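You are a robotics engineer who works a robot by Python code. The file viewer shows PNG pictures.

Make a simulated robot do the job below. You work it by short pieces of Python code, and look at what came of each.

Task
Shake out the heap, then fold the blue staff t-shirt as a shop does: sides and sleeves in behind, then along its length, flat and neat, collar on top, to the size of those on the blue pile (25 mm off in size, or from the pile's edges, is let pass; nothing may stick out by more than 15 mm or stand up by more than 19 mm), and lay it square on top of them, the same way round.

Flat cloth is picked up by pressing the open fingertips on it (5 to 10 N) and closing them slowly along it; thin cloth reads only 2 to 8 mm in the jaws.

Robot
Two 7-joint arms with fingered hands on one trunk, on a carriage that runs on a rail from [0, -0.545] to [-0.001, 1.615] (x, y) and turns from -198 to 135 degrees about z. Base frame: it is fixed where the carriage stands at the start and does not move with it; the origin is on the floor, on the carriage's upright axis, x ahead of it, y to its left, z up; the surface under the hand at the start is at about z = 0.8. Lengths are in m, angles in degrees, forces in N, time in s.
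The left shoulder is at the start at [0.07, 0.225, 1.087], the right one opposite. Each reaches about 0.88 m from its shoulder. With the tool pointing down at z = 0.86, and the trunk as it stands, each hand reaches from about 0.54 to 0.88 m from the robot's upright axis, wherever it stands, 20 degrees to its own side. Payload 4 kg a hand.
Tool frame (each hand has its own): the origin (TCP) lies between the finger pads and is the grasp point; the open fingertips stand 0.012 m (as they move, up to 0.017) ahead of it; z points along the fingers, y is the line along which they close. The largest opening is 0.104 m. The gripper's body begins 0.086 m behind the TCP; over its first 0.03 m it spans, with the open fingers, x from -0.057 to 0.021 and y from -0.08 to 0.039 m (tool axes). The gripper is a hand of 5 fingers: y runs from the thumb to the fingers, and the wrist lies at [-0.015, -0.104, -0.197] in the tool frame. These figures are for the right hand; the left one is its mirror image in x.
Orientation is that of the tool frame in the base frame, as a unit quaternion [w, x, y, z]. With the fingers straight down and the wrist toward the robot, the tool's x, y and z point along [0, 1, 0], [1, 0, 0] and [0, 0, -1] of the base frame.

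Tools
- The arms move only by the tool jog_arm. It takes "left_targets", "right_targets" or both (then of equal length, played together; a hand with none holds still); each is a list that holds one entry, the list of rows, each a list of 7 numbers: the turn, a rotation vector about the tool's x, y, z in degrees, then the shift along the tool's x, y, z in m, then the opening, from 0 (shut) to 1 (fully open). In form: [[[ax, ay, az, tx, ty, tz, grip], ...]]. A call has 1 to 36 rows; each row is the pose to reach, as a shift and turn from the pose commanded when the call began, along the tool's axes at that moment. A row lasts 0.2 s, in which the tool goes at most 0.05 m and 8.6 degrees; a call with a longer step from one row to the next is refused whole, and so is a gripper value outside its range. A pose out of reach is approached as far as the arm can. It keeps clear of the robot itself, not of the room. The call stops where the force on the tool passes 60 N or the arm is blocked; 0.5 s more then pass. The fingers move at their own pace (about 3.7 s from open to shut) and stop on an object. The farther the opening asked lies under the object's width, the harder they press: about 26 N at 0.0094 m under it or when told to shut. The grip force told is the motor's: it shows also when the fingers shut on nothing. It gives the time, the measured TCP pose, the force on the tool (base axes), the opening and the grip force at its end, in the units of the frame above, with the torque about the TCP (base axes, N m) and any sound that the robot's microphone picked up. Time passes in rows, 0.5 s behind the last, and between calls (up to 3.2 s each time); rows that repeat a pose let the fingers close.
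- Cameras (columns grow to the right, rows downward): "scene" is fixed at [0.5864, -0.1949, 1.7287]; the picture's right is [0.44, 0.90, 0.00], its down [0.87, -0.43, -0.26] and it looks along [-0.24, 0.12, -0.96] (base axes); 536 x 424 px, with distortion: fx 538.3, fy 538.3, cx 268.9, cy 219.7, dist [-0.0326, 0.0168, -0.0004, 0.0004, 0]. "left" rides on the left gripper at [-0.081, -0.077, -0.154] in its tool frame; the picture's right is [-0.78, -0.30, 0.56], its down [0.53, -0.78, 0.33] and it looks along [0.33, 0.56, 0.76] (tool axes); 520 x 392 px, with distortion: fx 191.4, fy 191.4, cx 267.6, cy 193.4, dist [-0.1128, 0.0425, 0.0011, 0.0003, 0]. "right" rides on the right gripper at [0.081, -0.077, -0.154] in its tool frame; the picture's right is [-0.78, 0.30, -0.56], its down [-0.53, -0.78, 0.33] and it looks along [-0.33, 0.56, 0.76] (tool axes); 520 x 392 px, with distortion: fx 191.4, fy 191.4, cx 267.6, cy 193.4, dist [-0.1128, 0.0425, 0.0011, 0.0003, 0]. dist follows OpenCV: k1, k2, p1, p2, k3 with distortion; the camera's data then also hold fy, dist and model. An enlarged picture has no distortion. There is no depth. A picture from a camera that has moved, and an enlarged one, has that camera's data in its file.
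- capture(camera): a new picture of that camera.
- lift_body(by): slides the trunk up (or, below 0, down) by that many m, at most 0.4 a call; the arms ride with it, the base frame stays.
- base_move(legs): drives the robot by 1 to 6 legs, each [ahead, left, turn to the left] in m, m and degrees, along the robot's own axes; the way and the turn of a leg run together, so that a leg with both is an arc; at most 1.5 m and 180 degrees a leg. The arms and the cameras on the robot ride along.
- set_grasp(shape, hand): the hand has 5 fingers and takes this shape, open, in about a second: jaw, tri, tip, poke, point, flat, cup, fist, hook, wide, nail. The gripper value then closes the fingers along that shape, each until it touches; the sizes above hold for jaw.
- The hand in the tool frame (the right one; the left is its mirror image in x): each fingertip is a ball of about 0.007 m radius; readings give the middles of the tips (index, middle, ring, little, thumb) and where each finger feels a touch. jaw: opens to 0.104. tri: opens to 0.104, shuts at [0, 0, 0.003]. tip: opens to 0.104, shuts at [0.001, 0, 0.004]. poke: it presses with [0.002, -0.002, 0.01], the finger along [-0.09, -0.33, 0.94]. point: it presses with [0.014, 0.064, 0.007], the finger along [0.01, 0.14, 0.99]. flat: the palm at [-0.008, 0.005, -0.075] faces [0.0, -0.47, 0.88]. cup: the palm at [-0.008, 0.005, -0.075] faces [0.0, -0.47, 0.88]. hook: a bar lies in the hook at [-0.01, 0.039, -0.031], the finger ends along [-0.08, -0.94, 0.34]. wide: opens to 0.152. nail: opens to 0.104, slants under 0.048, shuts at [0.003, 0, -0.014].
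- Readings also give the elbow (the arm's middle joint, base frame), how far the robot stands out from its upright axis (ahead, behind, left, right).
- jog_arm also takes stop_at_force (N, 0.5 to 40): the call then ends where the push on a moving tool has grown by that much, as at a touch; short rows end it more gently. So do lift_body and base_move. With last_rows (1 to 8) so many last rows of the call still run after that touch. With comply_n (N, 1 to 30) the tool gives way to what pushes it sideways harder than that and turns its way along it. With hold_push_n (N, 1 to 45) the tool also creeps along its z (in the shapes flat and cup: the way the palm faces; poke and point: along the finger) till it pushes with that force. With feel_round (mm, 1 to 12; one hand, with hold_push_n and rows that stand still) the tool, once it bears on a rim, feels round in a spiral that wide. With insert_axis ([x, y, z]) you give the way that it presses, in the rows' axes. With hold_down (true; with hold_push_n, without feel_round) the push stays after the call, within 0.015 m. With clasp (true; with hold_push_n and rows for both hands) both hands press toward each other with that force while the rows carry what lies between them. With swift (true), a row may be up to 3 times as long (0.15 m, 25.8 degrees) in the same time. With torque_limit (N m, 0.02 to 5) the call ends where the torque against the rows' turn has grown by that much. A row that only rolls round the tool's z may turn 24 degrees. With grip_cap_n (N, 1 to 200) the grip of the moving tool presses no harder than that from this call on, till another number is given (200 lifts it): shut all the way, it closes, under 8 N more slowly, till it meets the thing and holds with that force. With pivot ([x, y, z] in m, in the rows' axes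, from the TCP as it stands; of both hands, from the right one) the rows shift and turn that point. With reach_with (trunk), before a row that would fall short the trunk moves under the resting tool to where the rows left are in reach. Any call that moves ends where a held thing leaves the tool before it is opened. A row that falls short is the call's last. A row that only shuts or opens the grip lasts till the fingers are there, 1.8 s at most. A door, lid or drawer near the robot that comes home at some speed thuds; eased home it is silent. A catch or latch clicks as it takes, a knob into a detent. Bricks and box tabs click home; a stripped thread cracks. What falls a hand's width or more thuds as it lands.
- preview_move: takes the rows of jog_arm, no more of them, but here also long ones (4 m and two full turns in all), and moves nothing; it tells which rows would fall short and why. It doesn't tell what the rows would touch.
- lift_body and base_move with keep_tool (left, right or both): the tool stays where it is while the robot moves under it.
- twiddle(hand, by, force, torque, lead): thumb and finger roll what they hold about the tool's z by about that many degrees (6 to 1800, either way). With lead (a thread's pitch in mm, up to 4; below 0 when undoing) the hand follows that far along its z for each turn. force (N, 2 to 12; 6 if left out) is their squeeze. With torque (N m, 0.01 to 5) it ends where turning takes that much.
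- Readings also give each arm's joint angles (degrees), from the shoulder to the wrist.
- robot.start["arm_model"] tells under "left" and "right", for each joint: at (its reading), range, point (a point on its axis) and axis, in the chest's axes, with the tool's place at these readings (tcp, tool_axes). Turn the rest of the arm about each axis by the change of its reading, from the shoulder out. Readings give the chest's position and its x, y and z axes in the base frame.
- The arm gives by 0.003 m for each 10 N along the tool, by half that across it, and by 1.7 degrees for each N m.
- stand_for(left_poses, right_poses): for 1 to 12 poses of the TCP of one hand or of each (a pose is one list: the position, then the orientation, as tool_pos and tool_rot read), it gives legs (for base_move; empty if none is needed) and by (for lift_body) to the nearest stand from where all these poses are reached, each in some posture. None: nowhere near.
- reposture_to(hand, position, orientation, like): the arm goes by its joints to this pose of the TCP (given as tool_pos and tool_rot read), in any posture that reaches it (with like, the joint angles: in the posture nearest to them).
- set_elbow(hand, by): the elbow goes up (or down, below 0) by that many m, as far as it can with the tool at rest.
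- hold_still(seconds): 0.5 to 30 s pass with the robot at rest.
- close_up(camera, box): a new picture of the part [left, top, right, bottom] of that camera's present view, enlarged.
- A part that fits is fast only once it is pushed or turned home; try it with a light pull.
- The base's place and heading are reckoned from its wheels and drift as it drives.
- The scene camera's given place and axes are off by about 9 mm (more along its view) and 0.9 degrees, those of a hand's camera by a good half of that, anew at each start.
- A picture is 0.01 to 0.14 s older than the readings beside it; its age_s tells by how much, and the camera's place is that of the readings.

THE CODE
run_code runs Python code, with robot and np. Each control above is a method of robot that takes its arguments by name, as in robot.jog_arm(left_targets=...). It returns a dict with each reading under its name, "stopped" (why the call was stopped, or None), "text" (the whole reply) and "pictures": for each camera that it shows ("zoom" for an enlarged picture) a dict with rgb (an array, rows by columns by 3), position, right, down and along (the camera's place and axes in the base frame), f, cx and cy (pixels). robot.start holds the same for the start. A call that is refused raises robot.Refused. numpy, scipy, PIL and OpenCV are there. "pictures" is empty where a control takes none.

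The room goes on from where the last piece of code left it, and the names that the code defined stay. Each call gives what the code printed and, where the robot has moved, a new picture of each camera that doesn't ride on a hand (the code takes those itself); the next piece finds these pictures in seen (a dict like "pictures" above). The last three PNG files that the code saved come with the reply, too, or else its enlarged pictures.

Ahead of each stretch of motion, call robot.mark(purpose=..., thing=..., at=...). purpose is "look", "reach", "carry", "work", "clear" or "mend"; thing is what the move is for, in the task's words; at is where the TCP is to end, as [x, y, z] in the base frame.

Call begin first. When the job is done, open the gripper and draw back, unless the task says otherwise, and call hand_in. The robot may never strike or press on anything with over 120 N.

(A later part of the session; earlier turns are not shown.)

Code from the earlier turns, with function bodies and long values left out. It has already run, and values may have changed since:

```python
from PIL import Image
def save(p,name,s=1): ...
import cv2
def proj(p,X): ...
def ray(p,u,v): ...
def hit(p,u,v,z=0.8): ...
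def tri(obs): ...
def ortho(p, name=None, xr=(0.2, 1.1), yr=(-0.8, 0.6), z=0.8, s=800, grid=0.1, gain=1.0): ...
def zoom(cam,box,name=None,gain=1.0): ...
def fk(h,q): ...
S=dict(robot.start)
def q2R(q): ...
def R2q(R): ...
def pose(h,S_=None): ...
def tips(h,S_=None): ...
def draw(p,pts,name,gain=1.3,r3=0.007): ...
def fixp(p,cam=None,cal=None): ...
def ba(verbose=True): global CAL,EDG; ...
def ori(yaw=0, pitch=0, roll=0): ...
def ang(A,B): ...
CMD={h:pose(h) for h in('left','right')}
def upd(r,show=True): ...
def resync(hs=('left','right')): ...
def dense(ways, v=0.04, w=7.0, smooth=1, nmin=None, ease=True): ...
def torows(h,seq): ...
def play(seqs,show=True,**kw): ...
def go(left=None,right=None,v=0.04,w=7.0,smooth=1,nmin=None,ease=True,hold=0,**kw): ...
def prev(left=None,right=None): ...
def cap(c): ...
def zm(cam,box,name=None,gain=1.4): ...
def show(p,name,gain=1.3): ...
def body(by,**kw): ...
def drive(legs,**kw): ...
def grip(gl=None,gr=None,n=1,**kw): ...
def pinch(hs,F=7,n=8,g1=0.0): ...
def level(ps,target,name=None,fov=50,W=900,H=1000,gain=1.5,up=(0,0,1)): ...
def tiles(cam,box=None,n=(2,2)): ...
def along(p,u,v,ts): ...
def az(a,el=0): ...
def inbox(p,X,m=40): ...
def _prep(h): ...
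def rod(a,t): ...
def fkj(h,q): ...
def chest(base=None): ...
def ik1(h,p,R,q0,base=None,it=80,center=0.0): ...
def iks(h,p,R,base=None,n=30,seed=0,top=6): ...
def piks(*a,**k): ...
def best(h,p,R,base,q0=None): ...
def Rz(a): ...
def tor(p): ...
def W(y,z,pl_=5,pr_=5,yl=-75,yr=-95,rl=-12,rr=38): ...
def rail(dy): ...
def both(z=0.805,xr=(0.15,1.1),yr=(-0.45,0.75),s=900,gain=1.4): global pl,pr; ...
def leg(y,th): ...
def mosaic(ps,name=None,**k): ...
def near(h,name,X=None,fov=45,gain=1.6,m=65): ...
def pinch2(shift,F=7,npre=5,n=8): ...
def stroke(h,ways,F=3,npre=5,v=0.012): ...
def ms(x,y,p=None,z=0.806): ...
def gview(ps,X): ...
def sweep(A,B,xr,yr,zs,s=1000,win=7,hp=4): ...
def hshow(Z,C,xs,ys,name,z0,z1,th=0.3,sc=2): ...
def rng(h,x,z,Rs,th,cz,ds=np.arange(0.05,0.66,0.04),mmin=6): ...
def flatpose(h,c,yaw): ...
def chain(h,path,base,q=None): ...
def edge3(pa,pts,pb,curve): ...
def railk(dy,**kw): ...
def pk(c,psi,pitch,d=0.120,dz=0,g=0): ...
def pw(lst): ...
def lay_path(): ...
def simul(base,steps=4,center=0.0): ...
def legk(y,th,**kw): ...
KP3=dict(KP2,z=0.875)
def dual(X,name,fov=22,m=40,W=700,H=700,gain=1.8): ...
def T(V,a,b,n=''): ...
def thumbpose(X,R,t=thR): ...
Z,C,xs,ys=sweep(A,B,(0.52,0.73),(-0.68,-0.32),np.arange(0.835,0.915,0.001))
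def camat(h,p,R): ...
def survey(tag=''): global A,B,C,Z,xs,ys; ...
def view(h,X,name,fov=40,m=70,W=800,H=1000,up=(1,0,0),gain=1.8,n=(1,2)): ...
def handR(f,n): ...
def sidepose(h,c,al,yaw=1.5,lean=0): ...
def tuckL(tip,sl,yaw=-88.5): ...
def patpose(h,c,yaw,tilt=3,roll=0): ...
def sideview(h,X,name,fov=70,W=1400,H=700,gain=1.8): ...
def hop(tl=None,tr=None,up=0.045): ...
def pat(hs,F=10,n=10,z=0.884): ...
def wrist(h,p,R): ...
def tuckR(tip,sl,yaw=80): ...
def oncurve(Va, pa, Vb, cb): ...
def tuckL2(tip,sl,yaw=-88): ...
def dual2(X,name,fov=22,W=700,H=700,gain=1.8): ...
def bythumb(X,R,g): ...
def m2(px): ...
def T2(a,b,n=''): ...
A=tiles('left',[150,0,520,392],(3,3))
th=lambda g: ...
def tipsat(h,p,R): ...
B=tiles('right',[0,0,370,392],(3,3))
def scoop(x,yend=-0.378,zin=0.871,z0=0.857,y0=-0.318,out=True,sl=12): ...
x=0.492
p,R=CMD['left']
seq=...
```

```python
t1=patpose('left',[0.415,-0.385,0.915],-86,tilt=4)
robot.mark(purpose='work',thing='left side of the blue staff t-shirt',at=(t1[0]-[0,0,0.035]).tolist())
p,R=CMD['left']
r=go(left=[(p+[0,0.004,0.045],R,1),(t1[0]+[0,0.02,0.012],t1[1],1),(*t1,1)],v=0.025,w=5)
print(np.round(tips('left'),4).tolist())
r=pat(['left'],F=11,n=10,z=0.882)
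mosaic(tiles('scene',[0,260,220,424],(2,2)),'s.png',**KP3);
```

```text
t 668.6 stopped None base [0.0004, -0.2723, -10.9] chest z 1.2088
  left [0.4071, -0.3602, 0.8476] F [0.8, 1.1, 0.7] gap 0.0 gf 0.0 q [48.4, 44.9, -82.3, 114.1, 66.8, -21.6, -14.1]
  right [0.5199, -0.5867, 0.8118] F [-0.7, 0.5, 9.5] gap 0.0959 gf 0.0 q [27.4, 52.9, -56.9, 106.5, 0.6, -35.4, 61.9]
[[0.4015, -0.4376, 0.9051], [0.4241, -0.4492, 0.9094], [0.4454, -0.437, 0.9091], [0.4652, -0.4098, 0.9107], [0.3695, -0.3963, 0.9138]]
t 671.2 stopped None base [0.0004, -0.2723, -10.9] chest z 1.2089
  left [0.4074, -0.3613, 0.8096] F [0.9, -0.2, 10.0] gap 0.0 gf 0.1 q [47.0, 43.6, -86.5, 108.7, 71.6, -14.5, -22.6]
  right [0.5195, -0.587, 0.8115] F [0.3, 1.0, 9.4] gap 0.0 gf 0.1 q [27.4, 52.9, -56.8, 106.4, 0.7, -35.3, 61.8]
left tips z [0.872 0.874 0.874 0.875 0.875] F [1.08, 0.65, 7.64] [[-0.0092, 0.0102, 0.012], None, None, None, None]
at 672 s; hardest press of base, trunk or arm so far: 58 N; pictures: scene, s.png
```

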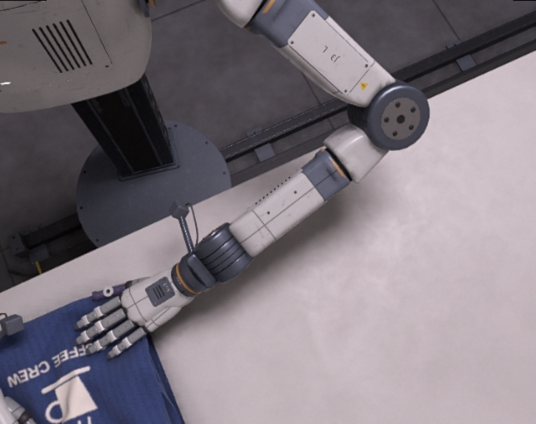

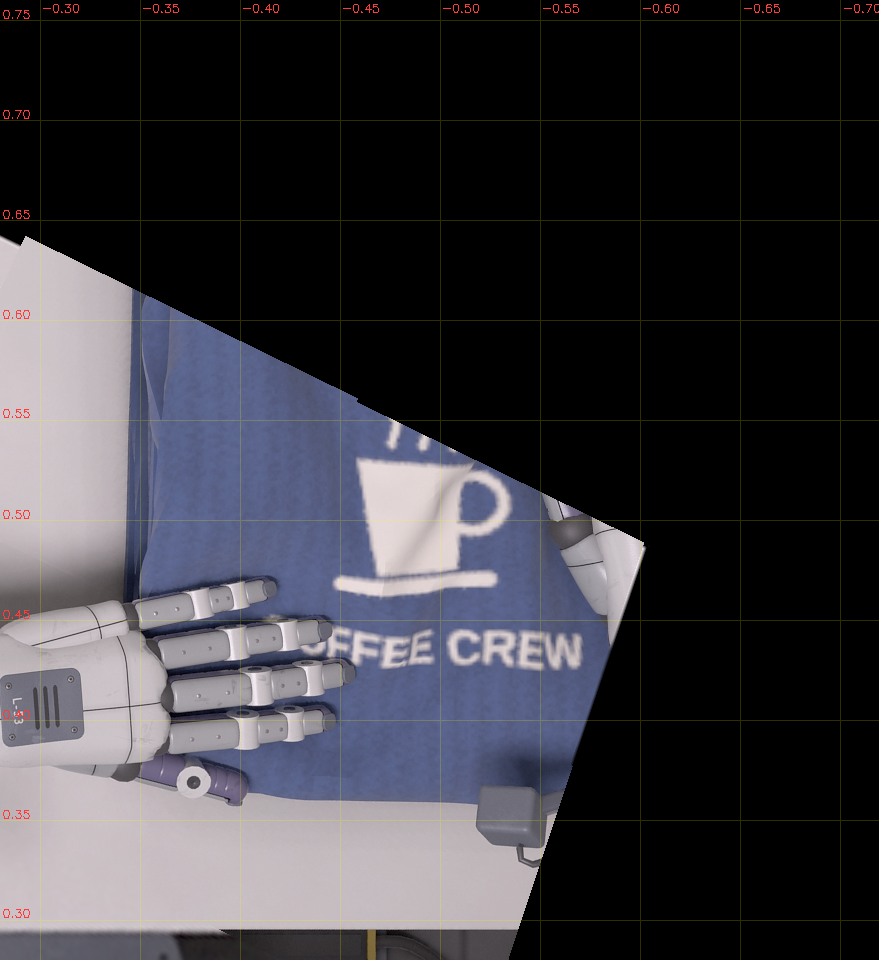

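```python
for c in([0.52,-0.392,0.915],[0.625,-0.395,0.912]):
    t=patpose('left',c,-84,tilt=4)
    robot.mark(purpose='work',thing='left side of the blue staff t-shirt',at=(t[0]-[0,0,0.035]).tolist())
    hop(tl=t,up=0.042)
    r=pat(['left'],F=11,n=9,z=0.880)
mosaic(tiles('scene',[0,260,220,424],(2,2)),'s.png',**KP3);
```

```text
t 674.2 stopped None base [0.0004, -0.2723, -10.9] chest z 1.2088
  left [0.5107, -0.3673, 0.8409] F [0.9, 0.9, 0.9] gap 0.0 gf 0.0 q [54.2, 38.6, -80.1, 94.7, 97.4, -25.2, -41.7]
  right [0.5196, -0.5869, 0.8121] F [-0.4, 0.3, 10.4] gap 0.0 gf 0.0 q [27.2, 52.9, -56.7, 106.6, 0.3, -35.3, 62.0]
t 676.7 stopped None base [0.0004, -0.2723, -10.9] chest z 1.2089
  left [0.5116, -0.3666, 0.8099] F [0.9, 0.3, 10.4] gap 0.0 gf 0.1 q [48.7, 36.8, -77.0, 90.4, 101.8, -24.7, -51.4]
  right [0.5195, -0.5868, 0.812] F [1.8, 0.4, 9.7] gap 0.0 gf 0.0 q [27.5, 52.9, -56.8, 106.4, 0.7, -35.3, 61.8]
left tips z [0.872 0.872 0.872 0.873 0.876] F [1.15, 0.63, 7.9] [[-0.0092, 0.0102, 0.012], None, None, None, None]
t 678.9 stopped None base [0.0004, -0.2723, -10.9] chest z 1.2092
  left [0.6155, -0.3702, 0.8378] F [0.8, 1.1, 0.6] gap 0.0959 gf 0.0 q [54.8, 27.3, -69.0, 68.1, 112.1, -40.0, -64.0]
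  right [0.5195, -0.5867, 0.8119] F [0.3, 0.3, 9.8] gap 0.0 gf 0.1 q [27.2, 52.9, -56.7, 106.5, 0.4, -35.3, 62.0]
t 681.3 stopped None base [0.0004, -0.2723, -10.9] chest z 1.2092
  left [0.6151, -0.3692, 0.8068] F [0.5, -0.4, 9.6] gap 0.0 gf 0.0 q [51.0, 24.9, -66.1, 63.2, 113.8, -40.7, -70.7]
  right [0.5193, -0.5868, 0.812] F [1.5, 0.6, 9.4] gap 0.0959 gf 0.0 q [27.4, 52.9, -56.8, 106.4, 0.6, -35.3, 61.9]
left tips z [0.869 0.868 0.867 0.87  0.874] F [0.98, 0.14, 7.67] [[-0.0092, 0.0102, 0.012], None, None, None, None]
at 681 s; hardest press of base, trunk or arm so far: 58 N; pictures: scene, s.png
```

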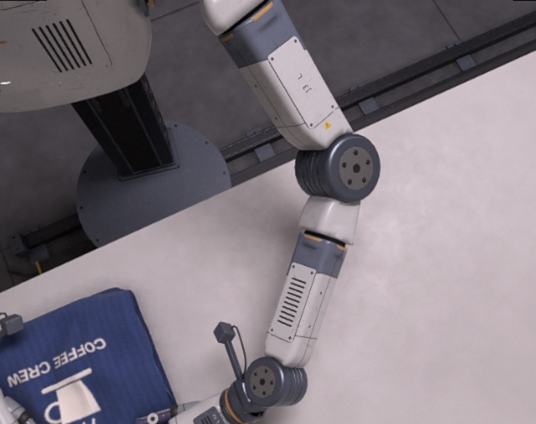

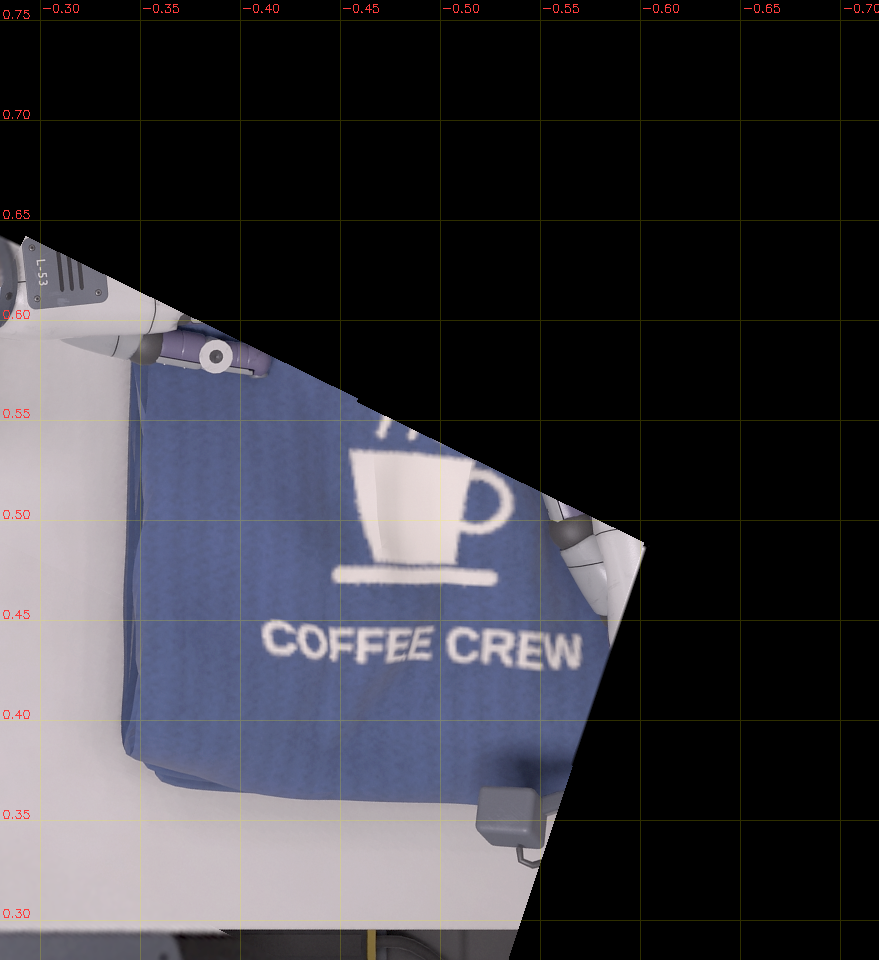

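```python
robot.mark(purpose='clear',thing='blue staff t-shirt',at=[0.46,-0.325,1.085])
pl,Rl=CMD['left']; pr,Rr=CMD['right']
r=go(left=[(pl+[0,0,0.05],Rl,1),((0.55,-0.34,0.99),ori(-45,0),1),((0.46,-0.325,1.085),ori(-3,-22),1)],right=[(pr+[0,0,0.05],Rr,1),((0.50,-0.61,0.98),ori(2,0),1),((0.46,-0.645,1.085),ori(0,-22),1)],v=0.04,w=7.5)
resync(); print(S['right_elbow'])
def sv():
    survey()
    im=np.hstack([np.array(Image.open('l.png')),np.array(Image.open('r.png'))]); Image.fromarray(im).save('lr.png')
    mosaic(tiles('scene',[0,260,220,424],(2,2)),'s.png',**KP3); hshow(Z,C,xs,ys,'h.png',0.845,0.91,sc=3)
sv()
```

```text
t 685.6 stopped None base [0.0004, -0.2723, -10.9] chest z 1.209
  left [0.4596, -0.327, 1.0796] F [0.1, 0.4, 1.1] gap 0.0959 gf 0.0 q [95.4, 24.9, -80.0, 107.7, 83.3, -101.0, 88.7]
  right [0.4639, -0.6468, 1.0788] F [0.3, 0.3, -0.2] gap 0.0 gf 0.1 q [76.7, 52.7, -55.6, 99.2, 78.0, -102.7, 29.8]
[0.188, -0.8, 1.17]
at 686 s; hardest press of base, trunk or arm so far: 58 N; pictures: scene, lr.png, s.png, h.png
```

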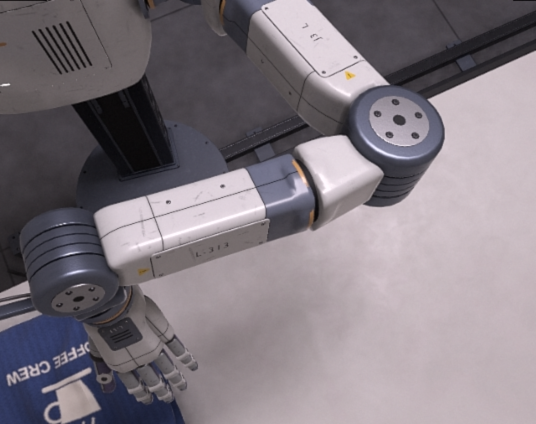

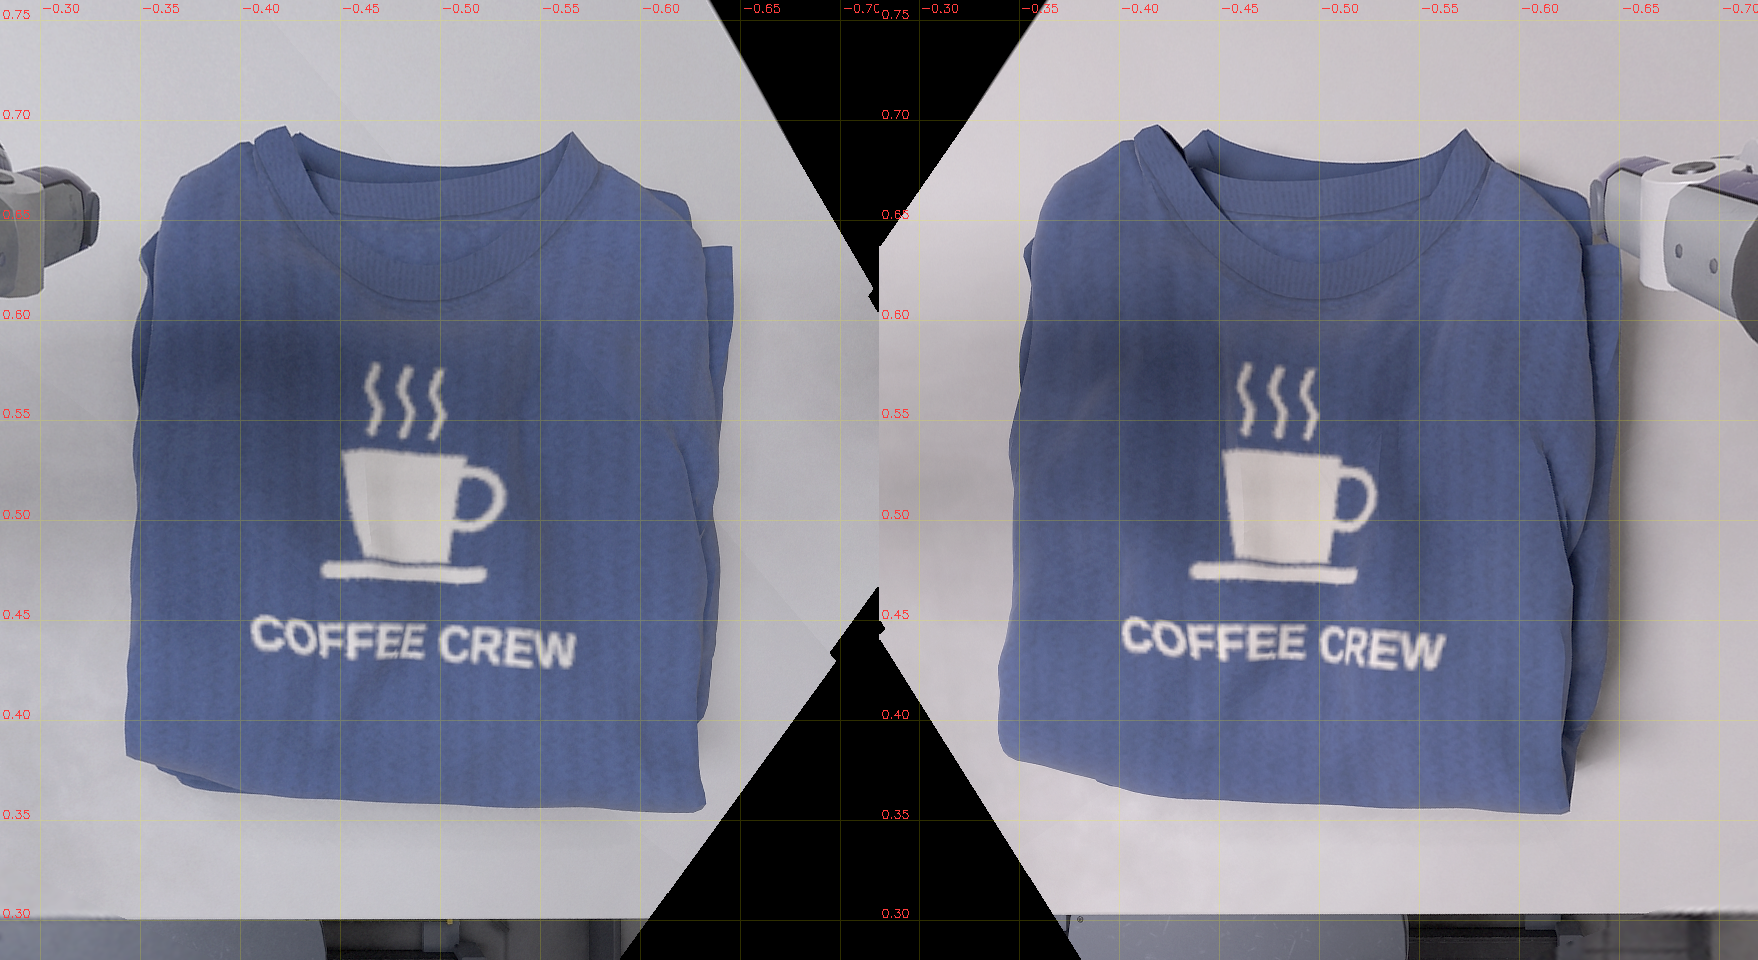

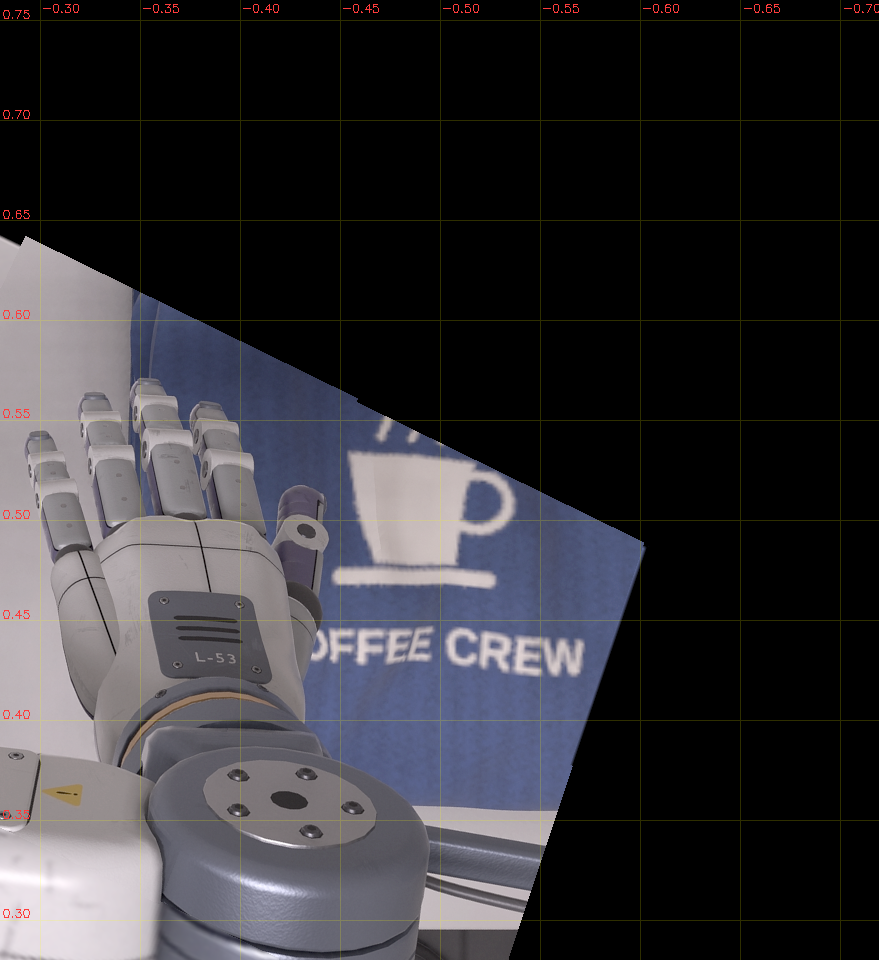

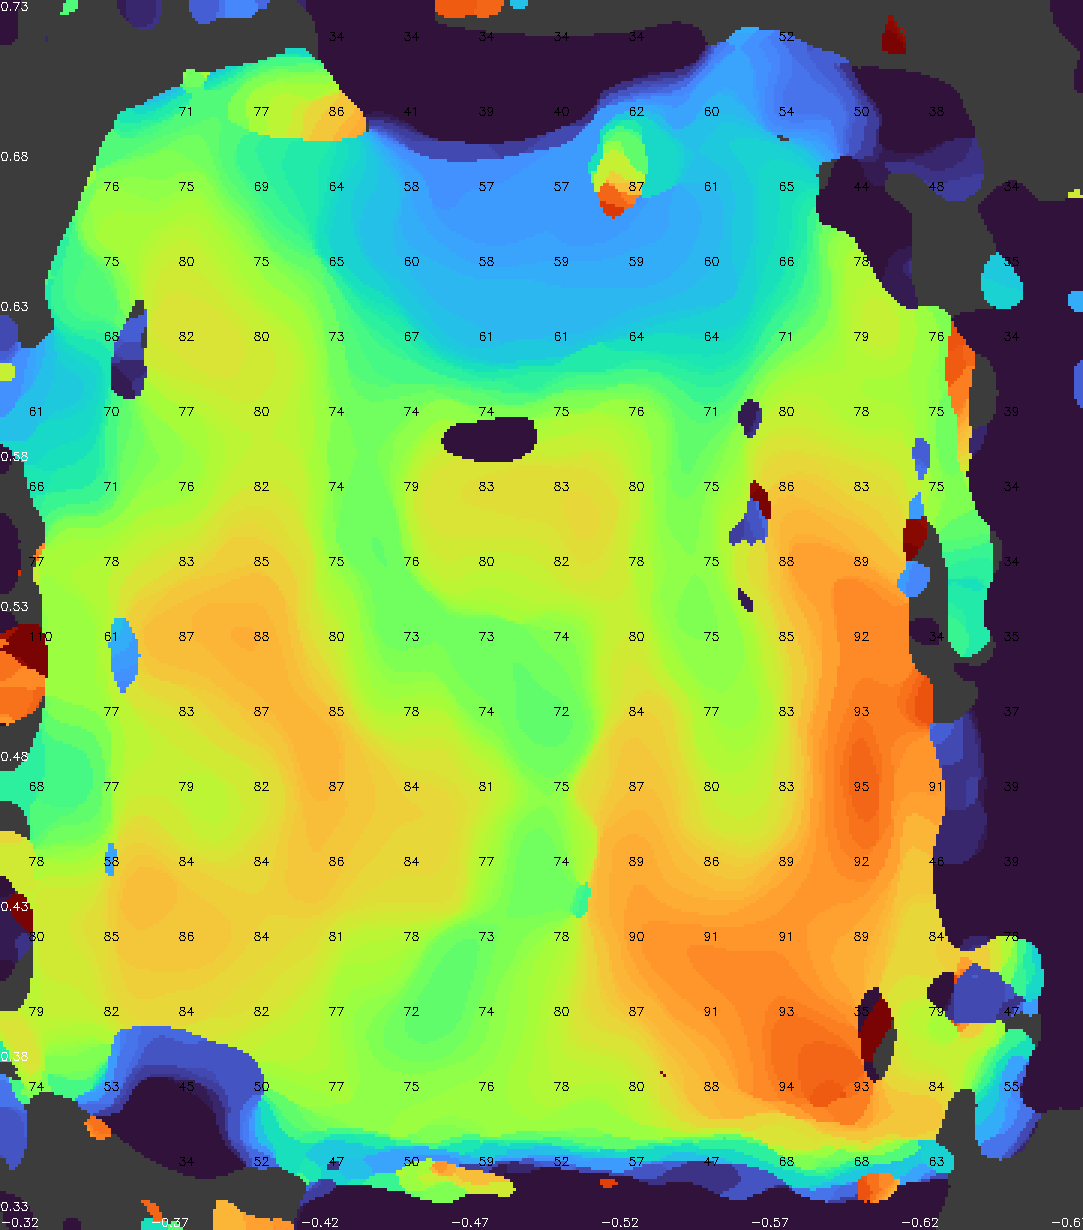

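```python
P={}
for a,b,n in [((731,247),(738,245),'hem R far corner'),((572,131),(587,129),'tip R'),((286,126),(279,124),'tip L'),((140,248),(148,243),'hem L far corner'),((705,804),(692,806),'near R'),((126,755),(122,745),'near L'),((300,133),(329,129),'pile tip L')]:
    P[n]=T2(a,b,n)
# silhouettes on both mosaics
def sil(fn):
    im=np.array(Image.open(fn)).astype(int); m=((im[...,2]-im[...,0])>18)&(im.sum(2)>60)
    m=cv2.morphologyEx(m.astype(np.uint8),cv2.MORPH_CLOSE,np.ones((5,5)))
    n,lab,st,_=cv2.connectedComponentsWithStats(m); k=1+np.argmax(st[1:,4]); return lab==k
ml,mr=sil('l.png'),sil('r.png')
oa,ob=A[0]['position'],B[0]['position']; print(oa,ob)
for x in np.arange(0.36,0.68,0.02):
    rrow=int((0.76-x)*2000); out=[]
    for side in(0,-1):
        ia=np.where(ml[rrow])[0]; ib=np.where(mr[rrow])[0]
        if len(ia)==0 or len(ib)==0: continue
        ya=-0.28-ia[side]/2000; yb=-0.28-ib[side]/2000
        # intersect in the y-z plane
        sa=(ya-oa[1])/(0.875-oa[2]); sb=(yb-ob[1])/(0.875-ob[2]); dz=(yb-ya)/(sa-sb)
        out.append((round(ya,4),round(yb,4),round(ya+sa*dz,4),round(0.875+dz,3)))
    print(round(x,2),[tuple(map(float,o)) for o in out])
v1=view('right',[0.50,-0.62,0.875],None,fov=26,m=60,W=700,H=1400)
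Image.fromarray(v1['rgb']).save('a.png')
```

```text
hem R far corner [ 0.6411 -0.6507  0.8668]
tip R [ 0.7071 -0.5736  0.8566]
tip L [ 0.6924 -0.4228  0.8826]
hem L far corner [ 0.6425 -0.3481  0.8645]
near R [ 0.3612 -0.6238  0.8899]
near L [ 0.3858 -0.3438  0.8796]
pile tip L [ 0.719  -0.4317  0.8377]
[ 0.44360447 -0.41290517  1.24923057] [ 0.45642956 -0.57244121  1.24367191]
0.36 [(-0.454, -0.455, -0.4543, 0.873), (-0.6325, -0.625, -0.6226, 0.892)]
0.38 [(-0.3505, -0.3495, -0.3509, 0.877), (-0.629, -0.627, -0.6263, 0.88)]
0.4 [(-0.3425, -0.3395, -0.3438, 0.882), (-0.629, -0.634, -0.636, 0.863)]
0.42 [(-0.3435, -0.34, -0.345, 0.883), (-0.6345, -0.641, -0.644, 0.859)]
0.44 [(-0.345, -0.3435, -0.3456, 0.878), (-0.6375, -0.6435, -0.6463, 0.86)]
0.46 [(-0.3455, -0.3465, -0.3451, 0.873), (-0.639, -0.643, -0.6449, 0.865)]
0.48 [(-0.3455, -0.347, -0.3449, 0.872), (-0.6395, -0.644, -0.6461, 0.864)]
0.5 [(-0.348, -0.347, -0.3484, 0.877), (-0.636, -0.644, -0.6479, 0.855)]
0.52 [(-0.348, -0.347, -0.3484, 0.877), (-0.6385, -0.645, -0.6482, 0.859)]
0.54 [(-0.347, -0.3455, -0.3476, 0.878), (-0.639, -0.6475, -0.6518, 0.854)]
0.56 [(-0.3485, -0.3505, -0.3477, 0.87), (-0.641, -0.6495, -0.6539, 0.854)]
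0.58 [(-0.346, -0.3505, -0.3441, 0.864), (-0.643, -0.6495, -0.6528, 0.859)]
0.6 [(-0.348, -0.354, -0.3455, 0.861), (-0.646, -0.6505, -0.6528, 0.864)]
0.62 [(-0.3535, -0.3555, -0.3528, 0.87), (-0.646, -0.651, -0.6536, 0.863)]
0.64 [(-0.355, -0.3565, -0.3545, 0.872), (-0.6295, -0.644, -0.6513, 0.837)]
0.66 [(-0.3645, -0.3635, -0.3648, 0.877), (-0.621, -0.633, -0.638, 0.844)]
0.68 [(-0.3875, -0.3885, -0.3873, 0.873), (-0.5775, -0.586, -0.5868, 0.854)]
at 686 s; hardest press of base, trunk or arm so far: 58 N; pictures: a.png
```

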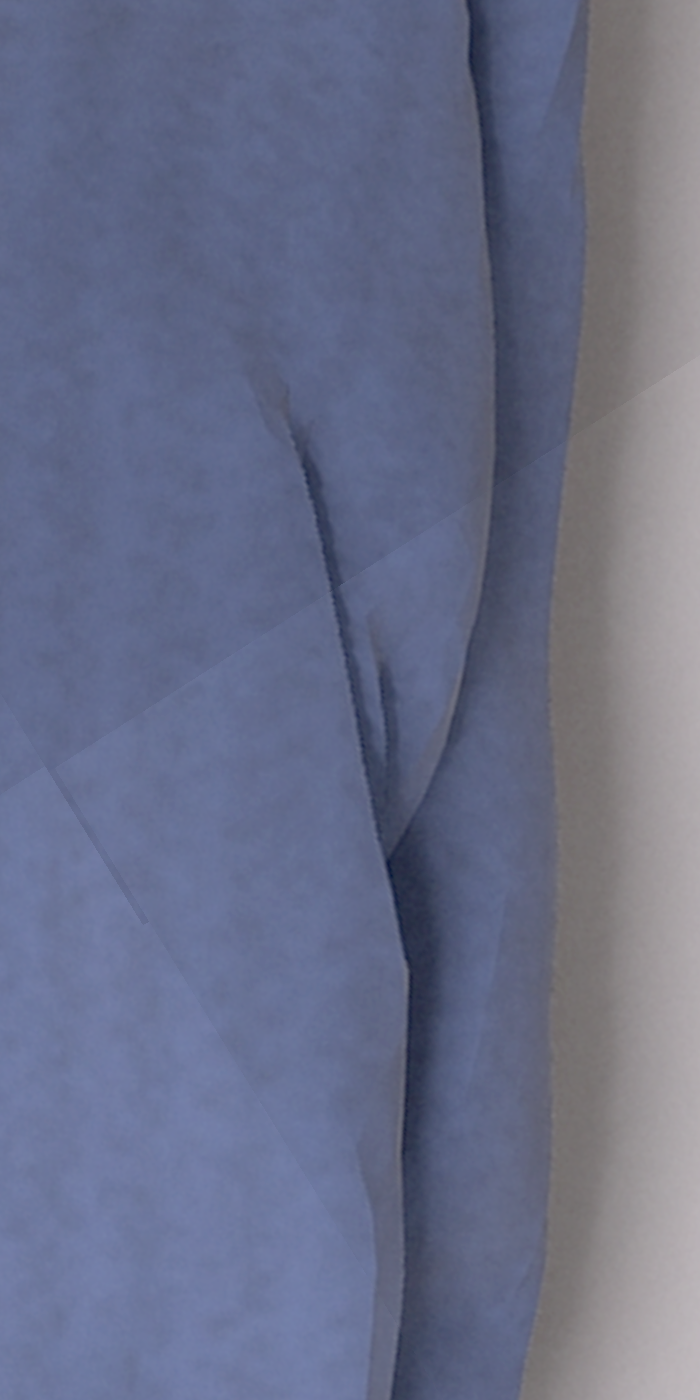

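```python
for x,y,z in[(0.595,-0.665,0.90),(0.595,-0.668,0.855),(0.595,-0.60,0.868),(0.48,-0.664,0.855),(0.48,-0.595,0.868)]:
    p,R=tuckR([x,y,z],30,70); print(p.round(3),wrist('right',p,R).round(3))
print(S['right_joint angles'])
```

```text
[ 0.548 -0.762  0.884] [ 0.529 -0.859  1.084]
[ 0.548 -0.765  0.839] [ 0.529 -0.862  1.039]
[ 0.548 -0.697  0.852] [ 0.529 -0.794  1.052]
[ 0.433 -0.761  0.839] [ 0.414 -0.858  1.039]
[ 0.433 -0.692  0.852] [ 0.414 -0.789  1.052]
[76.7, 52.7, -55.6, 99.2, 78.0, -102.7, 29.8]
at 686 s; hardest press of base, trunk or arm so far: 58 N; pictures: none, as the robot has not moved
```

```python
BS=(-0.272,-10.9,1.209)
def simel(h,ways):
    d=dense({h:ways},0.02,4,1,None,False)[h]; q=np.array(S[h+'_joint angles'],float); out=[]
    for p,R,g in d:
        q,e,mg,el=ik1(h,p,R,q,BS,it=30); out.append((round(float(el[1]),3),round(float(wrist(h,p,R)[1]),3),round(float(mg)),round(float(e),3)))
    return out,q
pa,Ra=tuckR([0.595,-0.660,0.905],30,70)
wR=[((0.52,-0.70,0.99),ori(40,-10),1),(pa+[0,0,0.02],Ra,1),(pa,Ra,1)]
o,q=simel('right',wR+[(*tuckR([0.595,-0.668,0.855],30,70),1),(*tuckR([0.595,-0.60,0.868],30,70),1),(*tuckR([0.595,-0.664,0.88],30,70),1),(*tuckR([0.48,-0.664,0.855],30,70),1)]); print(o,q.round(0))
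tl=patpose('left',[0.637,-0.405,0.915],-22,tilt=7)
print(tipsat('left',*tl))
wL=[(tl[0]+[-0.05,0.01,0.09],ori(-15,5),1),(tl[0]+[-0.004,0,0.02],tl[1],1),(*tl,1)]
prev(left=wL,right=wR)
```

```text
[(-0.804, -0.67, 15, 0.0), (-0.806, -0.678, 18, 0.0), (-0.807, -0.687, 20, 0.0), (-0.808, -0.695, 23, 0.0), (-0.808, -0.704, 25, 0.0), (-0.809, -0.712, 27, 0.0), (-0.809, -0.721, 29, 0.0), (-0.808, -0.73, 31, 0.0), (-0.807, -0.74, 33, 0.0), (-0.806, -0.749, 34, 0.0), (-0.805, -0.76, 35, 0.0), (-0.803, -0.772, 36, 0.0), (-0.8, -0.785, 36, 0.0), (-0.797, -0.798, 35, 0.0), (-0.792, -0.811, 34, 0.0), (-0.787, -0.823, 33, 0.0), (-0.781, -0.835, 31, 0.0), (-0.773, -0.846, 29, 0.0), (-0.766, -0.853, 29, 0.0), (-0.761, -0.855, 30, 0.0), (-0.756, -0.858, 31, 0.0), (-0.752, -0.857, 32, 0.0), (-0.753, -0.845, 33, 0.0), (-0.756, -0.827, 34, 0.0), (-0.758, -0.81, 35, 0.0), (-0.759, -0.806, 35, 0.0), (-0.759, -0.819, 34, 0.0), (-0.759, -0.838, 32, 0.0), (-0.761, -0.853, 31, 0.0), (-0.771, -0.858, 32, 0.0), (-0.782, -0.858, 33, 0.0), (-0.792, -0.858, 35, 0.0), (-0.801, -0.858, 36, 0.0), (-0.808, -0.858, 38, 0.0), (-0.815, -0.858, 40, 0.0)] [ 42.  61. -48.  74. 105. -75. -81.]
[[ 0.6775 -0.4399  0.9032]
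 [ 0.6979 -0.4242  0.905 ]
 [ 0.6977 -0.3998  0.9067]
 [ 0.6814 -0.3707  0.9099]
 [ 0.6274 -0.4508  0.9139]]
every row is in reach
left fingertips at the last pose, as now bent (base frame): [[0.679, -0.441, 0.906], [0.698, -0.424, 0.905], [0.697, -0.4, 0.906], [0.683, -0.37, 0.91], [0.626, -0.45, 0.913]]
right fingertips at the last pose, as now bent (base frame): [[0.57, -0.665, 0.906], [0.595, -0.661, 0.904], [0.612, -0.676, 0.908], [0.626, -0.705, 0.922], [0.529, -0.689, 0.933]]
at 686 s; hardest press of base, trunk or arm so far: 58 N; pictures: scene
```

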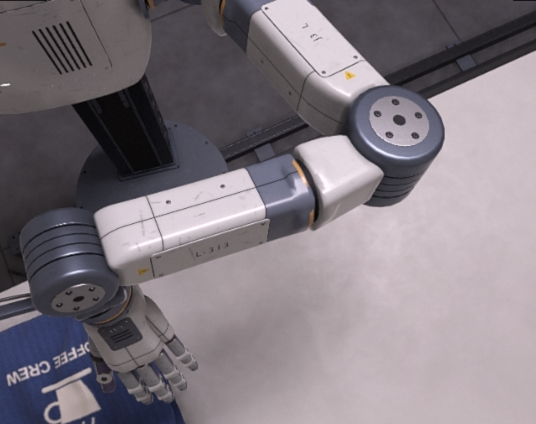

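```python
robot.mark(purpose='reach',thing='right edge of the blue staff t-shirt',at=pa.tolist())
r=go(left=wL,right=wR,v=0.035,w=7)
print(S['right_elbow'],wrist('right',*pose('right')).round(3))
robot.mark(purpose='work',thing='collar of the blue staff t-shirt',at=(tl[0]+[0.008,0,-0.04]).tolist())
p,R=CMD['left']
seq=[(p+[0.002,0,-0.012],R,1),(p+[0.005,-0.001,-0.022],R,1),(p+[0.008,-0.002,-0.028],R,1)]+[(p+[0.009,-0.002,-0.029],R,1)]*7
r=play({'left':seq},hold_push_n=10,hold_down=True); print(np.round(tips('left'),4).tolist())
vs=view('right',[0.51,-0.64,0.865],'a.png',fov=75,m=130,W=1500,H=700,up=(0,0,1))
for z in(0.85,0.86,0.87,0.88,0.89):
    print(z,[np.round(proj(vs,np.array([x,-0.64,z]))).tolist() for x in(0.40,0.45,0.5,0.55,0.6)])
```

```text
t 688.9 stopped None base [0.0004, -0.2723, -10.9] chest z 1.2094
  left [0.6087, -0.3991, 0.8485] F [0.7, 0.6, 0.1] gap 0.0959 gf 0.0 q [72.5, 20.2, -104.7, 92.9, 8.4, -61.1, 95.3]
  right [0.5484, -0.7567, 0.888] F [0.2, 0.1, -0.1] gap 0.0 gf 0.2 q [63.4, 41.5, -51.9, 44.8, 97.6, -86.0, -85.5]
[0.223, -0.759, 1.102] [ 0.529 -0.854  1.088]
t 691.5 stopped None base [0.0004, -0.2723, -10.9] chest z 1.2094
  left [0.6158, -0.4012, 0.8043] F [0.9, -0.4, 8.4] gap 0.0959 gf 0.0 q [66.9, 18.3, -104.6, 85.8, 1.7, -57.0, 97.8]
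  right [0.5475, -0.7566, 0.8885] F [0.3, 0.0, 0.0] gap 0.0 gf 0.0 q [63.4, 41.5, -51.9, 44.9, 97.6, -86.0, -85.4]
[[0.6854, -0.4424, 0.8638], [0.7056, -0.4248, 0.8631], [0.704, -0.4007, 0.8634], [0.689, -0.371, 0.8661], [0.6326, -0.4521, 0.8694]]
0.85 [[540.0, 425.0], [641.0, 398.0], [733.0, 373.0], [816.0, 351.0], [893.0, 330.0]]
0.86 [[533.0, 413.0], [637.0, 386.0], [732.0, 361.0], [818.0, 339.0], [897.0, 318.0]]
0.87 [[525.0, 401.0], [634.0, 373.0], [732.0, 348.0], [820.0, 325.0], [901.0, 305.0]]
0.88 [[517.0, 387.0], [630.0, 359.0], [731.0, 334.0], [822.0, 311.0], [905.0, 291.0]]
0.89 [[508.0, 372.0], [625.0, 344.0], [730.0, 319.0], [825.0, 297.0], [910.0, 276.0]]
at 692 s; hardest press of base, trunk or arm so far: 58 N; pictures: scene, a.png
```

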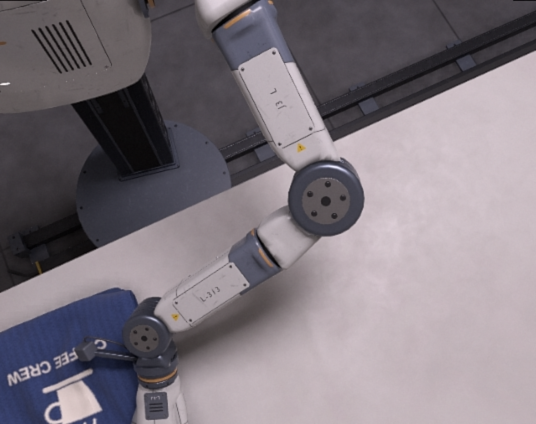

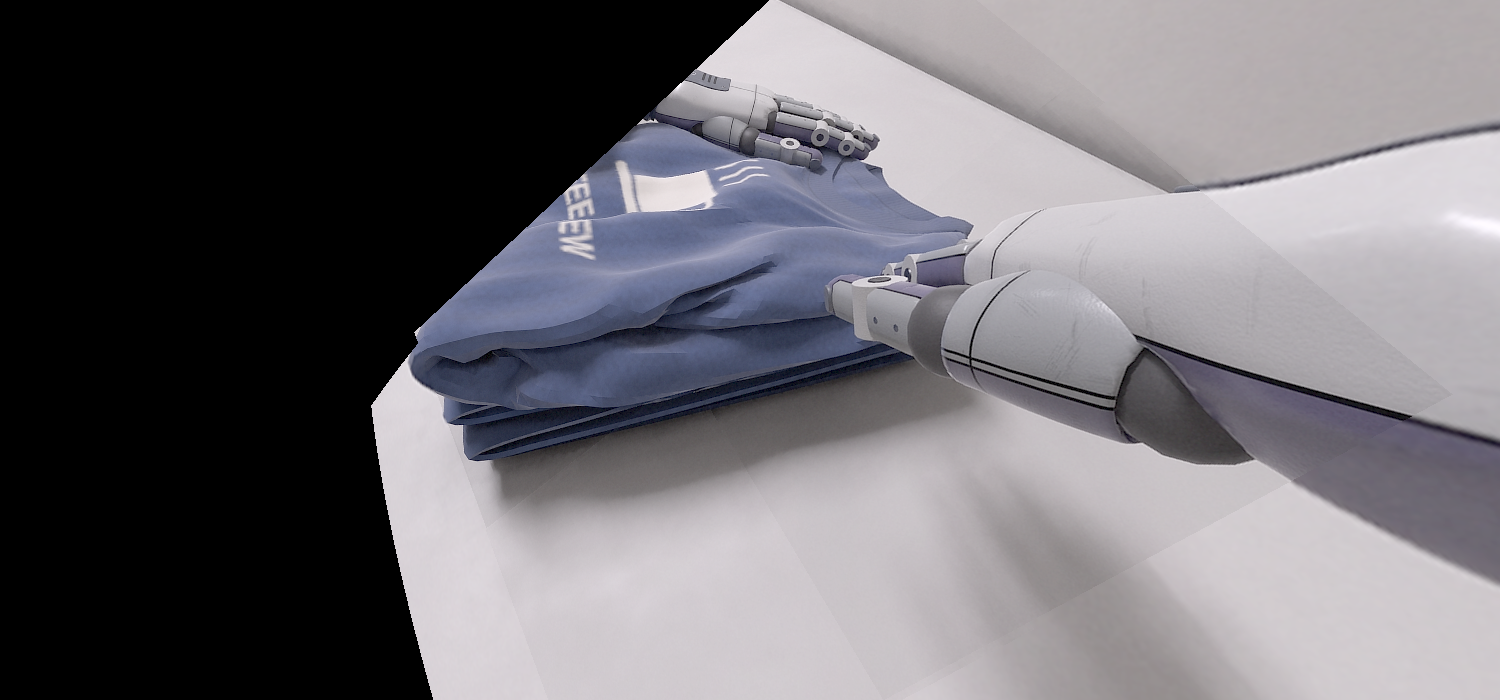

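```python
x=0.605
robot.mark(purpose='work',thing='right edge of the blue staff t-shirt',at=tuckR([x,-0.606,0.867],30,70)[0].tolist())
seq=[(*tuckR([xx,y,z],30,70),1) for xx,y,z in[(0.598,-0.664,0.893),(0.602,-0.668,0.875),(x,-0.669,0.860),(x,-0.668,0.855),(x,-0.660,0.859),(x,-0.651,0.866),(x,-0.642,0.870),(x,-0.634,0.869)]]
r=play({'right':seq}); print(np.round(tips('right'),4).tolist(),S['right_elbow'])
vs=view('right',[0.53,-0.64,0.865],'b.png',fov=60,m=120,W=1500,H=700,up=(0,0,1))
p,R=CMD['right']
if not r['stopped'] and np.linalg.norm(S['right_force'])<5:
    seq=[(p+[0,0,-0.001],R,1)]*3+[(p+[0,0.029*(i+1)/8,-0.001],R,1) for i in range(8)]
    r=play({'right':seq},hold_push_n=3.0); print(np.round(tips('right'),4).tolist())
vs=view('right',[0.53,-0.64,0.865],'a.png',fov=60,m=120,W=1500,H=700,up=(0,0,1))
```

```text
t 694.5 stopped None base [0.0004, -0.2723, -10.9] chest z 1.2094
  left [0.6154, -0.4014, 0.8034] F [0.5, -0.4, 9.2] gap 0.0 gf 0.0 q [66.6, 18.2, -104.5, 85.6, 1.3, -57.0, 97.9]
  right [0.5583, -0.7315, 0.8525] F [0.3, 0.0, 0.2] gap 0.0959 gf 0.0 q [60.7, 37.7, -51.1, 43.0, 95.6, -82.5, -86.0]
[[0.5814, -0.6369, 0.8743], [0.6059, -0.6354, 0.8686], [0.6223, -0.6509, 0.8727], [0.6366, -0.6794, 0.8864], [0.5405, -0.6631, 0.8979]] [0.233, -0.743, 1.084]
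t 697.6 stopped None base [0.0004, -0.2723, -10.9] chest z 1.2095
  left [0.6155, -0.4006, 0.8035] F [1.4, 1.2, 10.4] gap 0.0 gf 0.1 q [66.5, 18.4, -104.4, 85.6, 1.2, -56.8, 97.9]
  right [0.5568, -0.7084, 0.8434] F [-0.1, -2.5, 4.5] gap 0.0 gf 0.0 q [57.7, 38.1, -50.3, 48.1, 95.7, -80.0, -82.8]
[[0.58, -0.6136, 0.868], [0.6044, -0.6122, 0.8629], [0.621, -0.6283, 0.8653], [0.635, -0.6571, 0.8787], [0.5388, -0.6406, 0.8896]]
at 698 s; hardest press of base, trunk or arm so far: 58 N; pictures: scene, b.png, a.png
```

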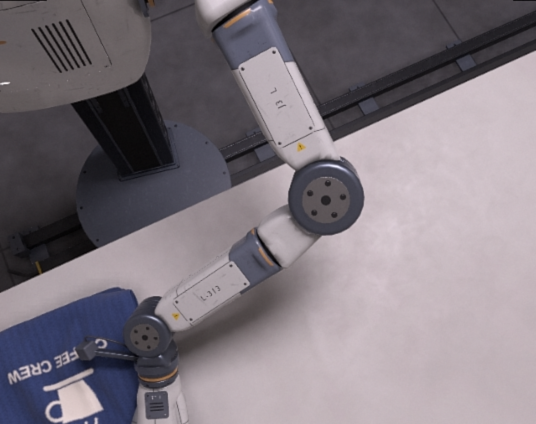

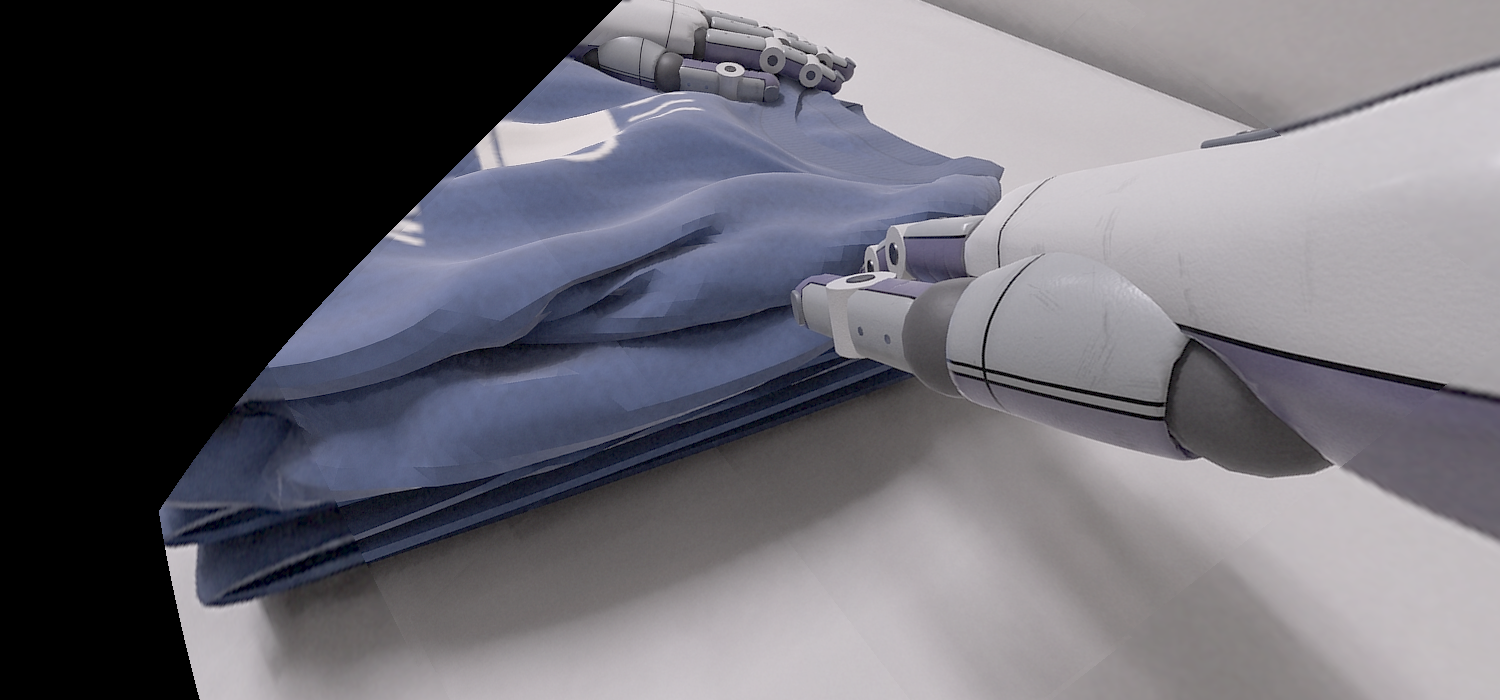

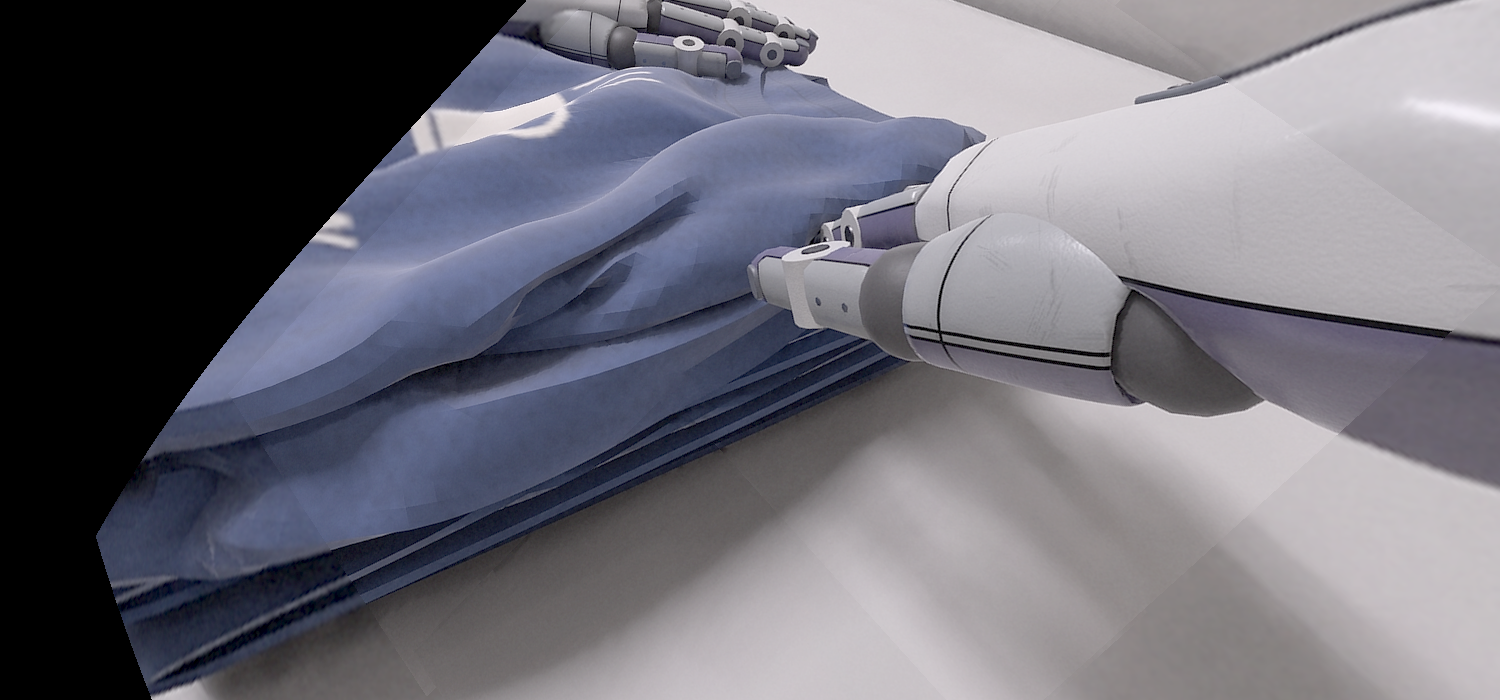

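```python
p,R=CMD['right']
r=play({'right':[(p+[0,0.003*(i+1),0],R,1) for i in range(3)]},hold_push_n=3.0,show=False); print(np.round(tips('right')[:3],4).tolist())
robot.mark(purpose='work',thing='right edge of the blue staff t-shirt',at=tuckR([0.485,-0.60,0.867],30,70)[0].tolist())
p,R=CMD['right']; t0=tips('right')[1]
D=np.array([[0,0,0.006],[0,-0.002,0.013],[0,-0.014,0.017],[0,-0.03,0.018],[-0.002,-0.046,0.018],[-0.012,-0.058,0.017],[-0.04,-0.062,0.016],[-0.075,-0.062,0.014],[-0.105,-0.061,0.011],[-0.118,-0.060,0.008]])
print(t0+D[-1],wrist('right',p+D[6],R))
r=play({'right':[(p+d,R,1) for d in D]}); resync(['right'])
print(np.round(tips('right')[:3],4).tolist(),S['right_elbow'])
vs=view('right',[0.50,-0.64,0.865],'a.png',fov=60,m=120,W=1500,H=700,up=(0,0,1))
```

```text
[[0.578, -0.6057, 0.8678], [0.6041, -0.6042, 0.8619], [0.6204, -0.6196, 0.8656]]
[ 0.48607341 -0.66421085  0.86993732] [ 0.49387849 -0.86225021  1.05743235]
t 701.3 stopped None base [0.0004, -0.2723, -10.9] chest z 1.2095
  left [0.6154, -0.4009, 0.8017] F [0.5, 0.7, 9.7] gap 0.0959 gf 0.0 q [66.4, 18.3, -104.4, 85.5, 1.2, -56.7, 98.0]
  right [0.4379, -0.76, 0.8498] F [0.4, 0.3, 0.0] gap 0.0 gf 0.1 q [42.5, 59.5, -45.1, 73.5, 103.1, -77.7, -80.5]
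[[0.4598, -0.6639, 0.871], [0.4854, -0.6622, 0.8678], [0.5016, -0.679, 0.8697]] [0.104, -0.809, 1.083]
at 701 s; hardest press of base, trunk or arm so far: 58 N; pictures: scene, a.png
```

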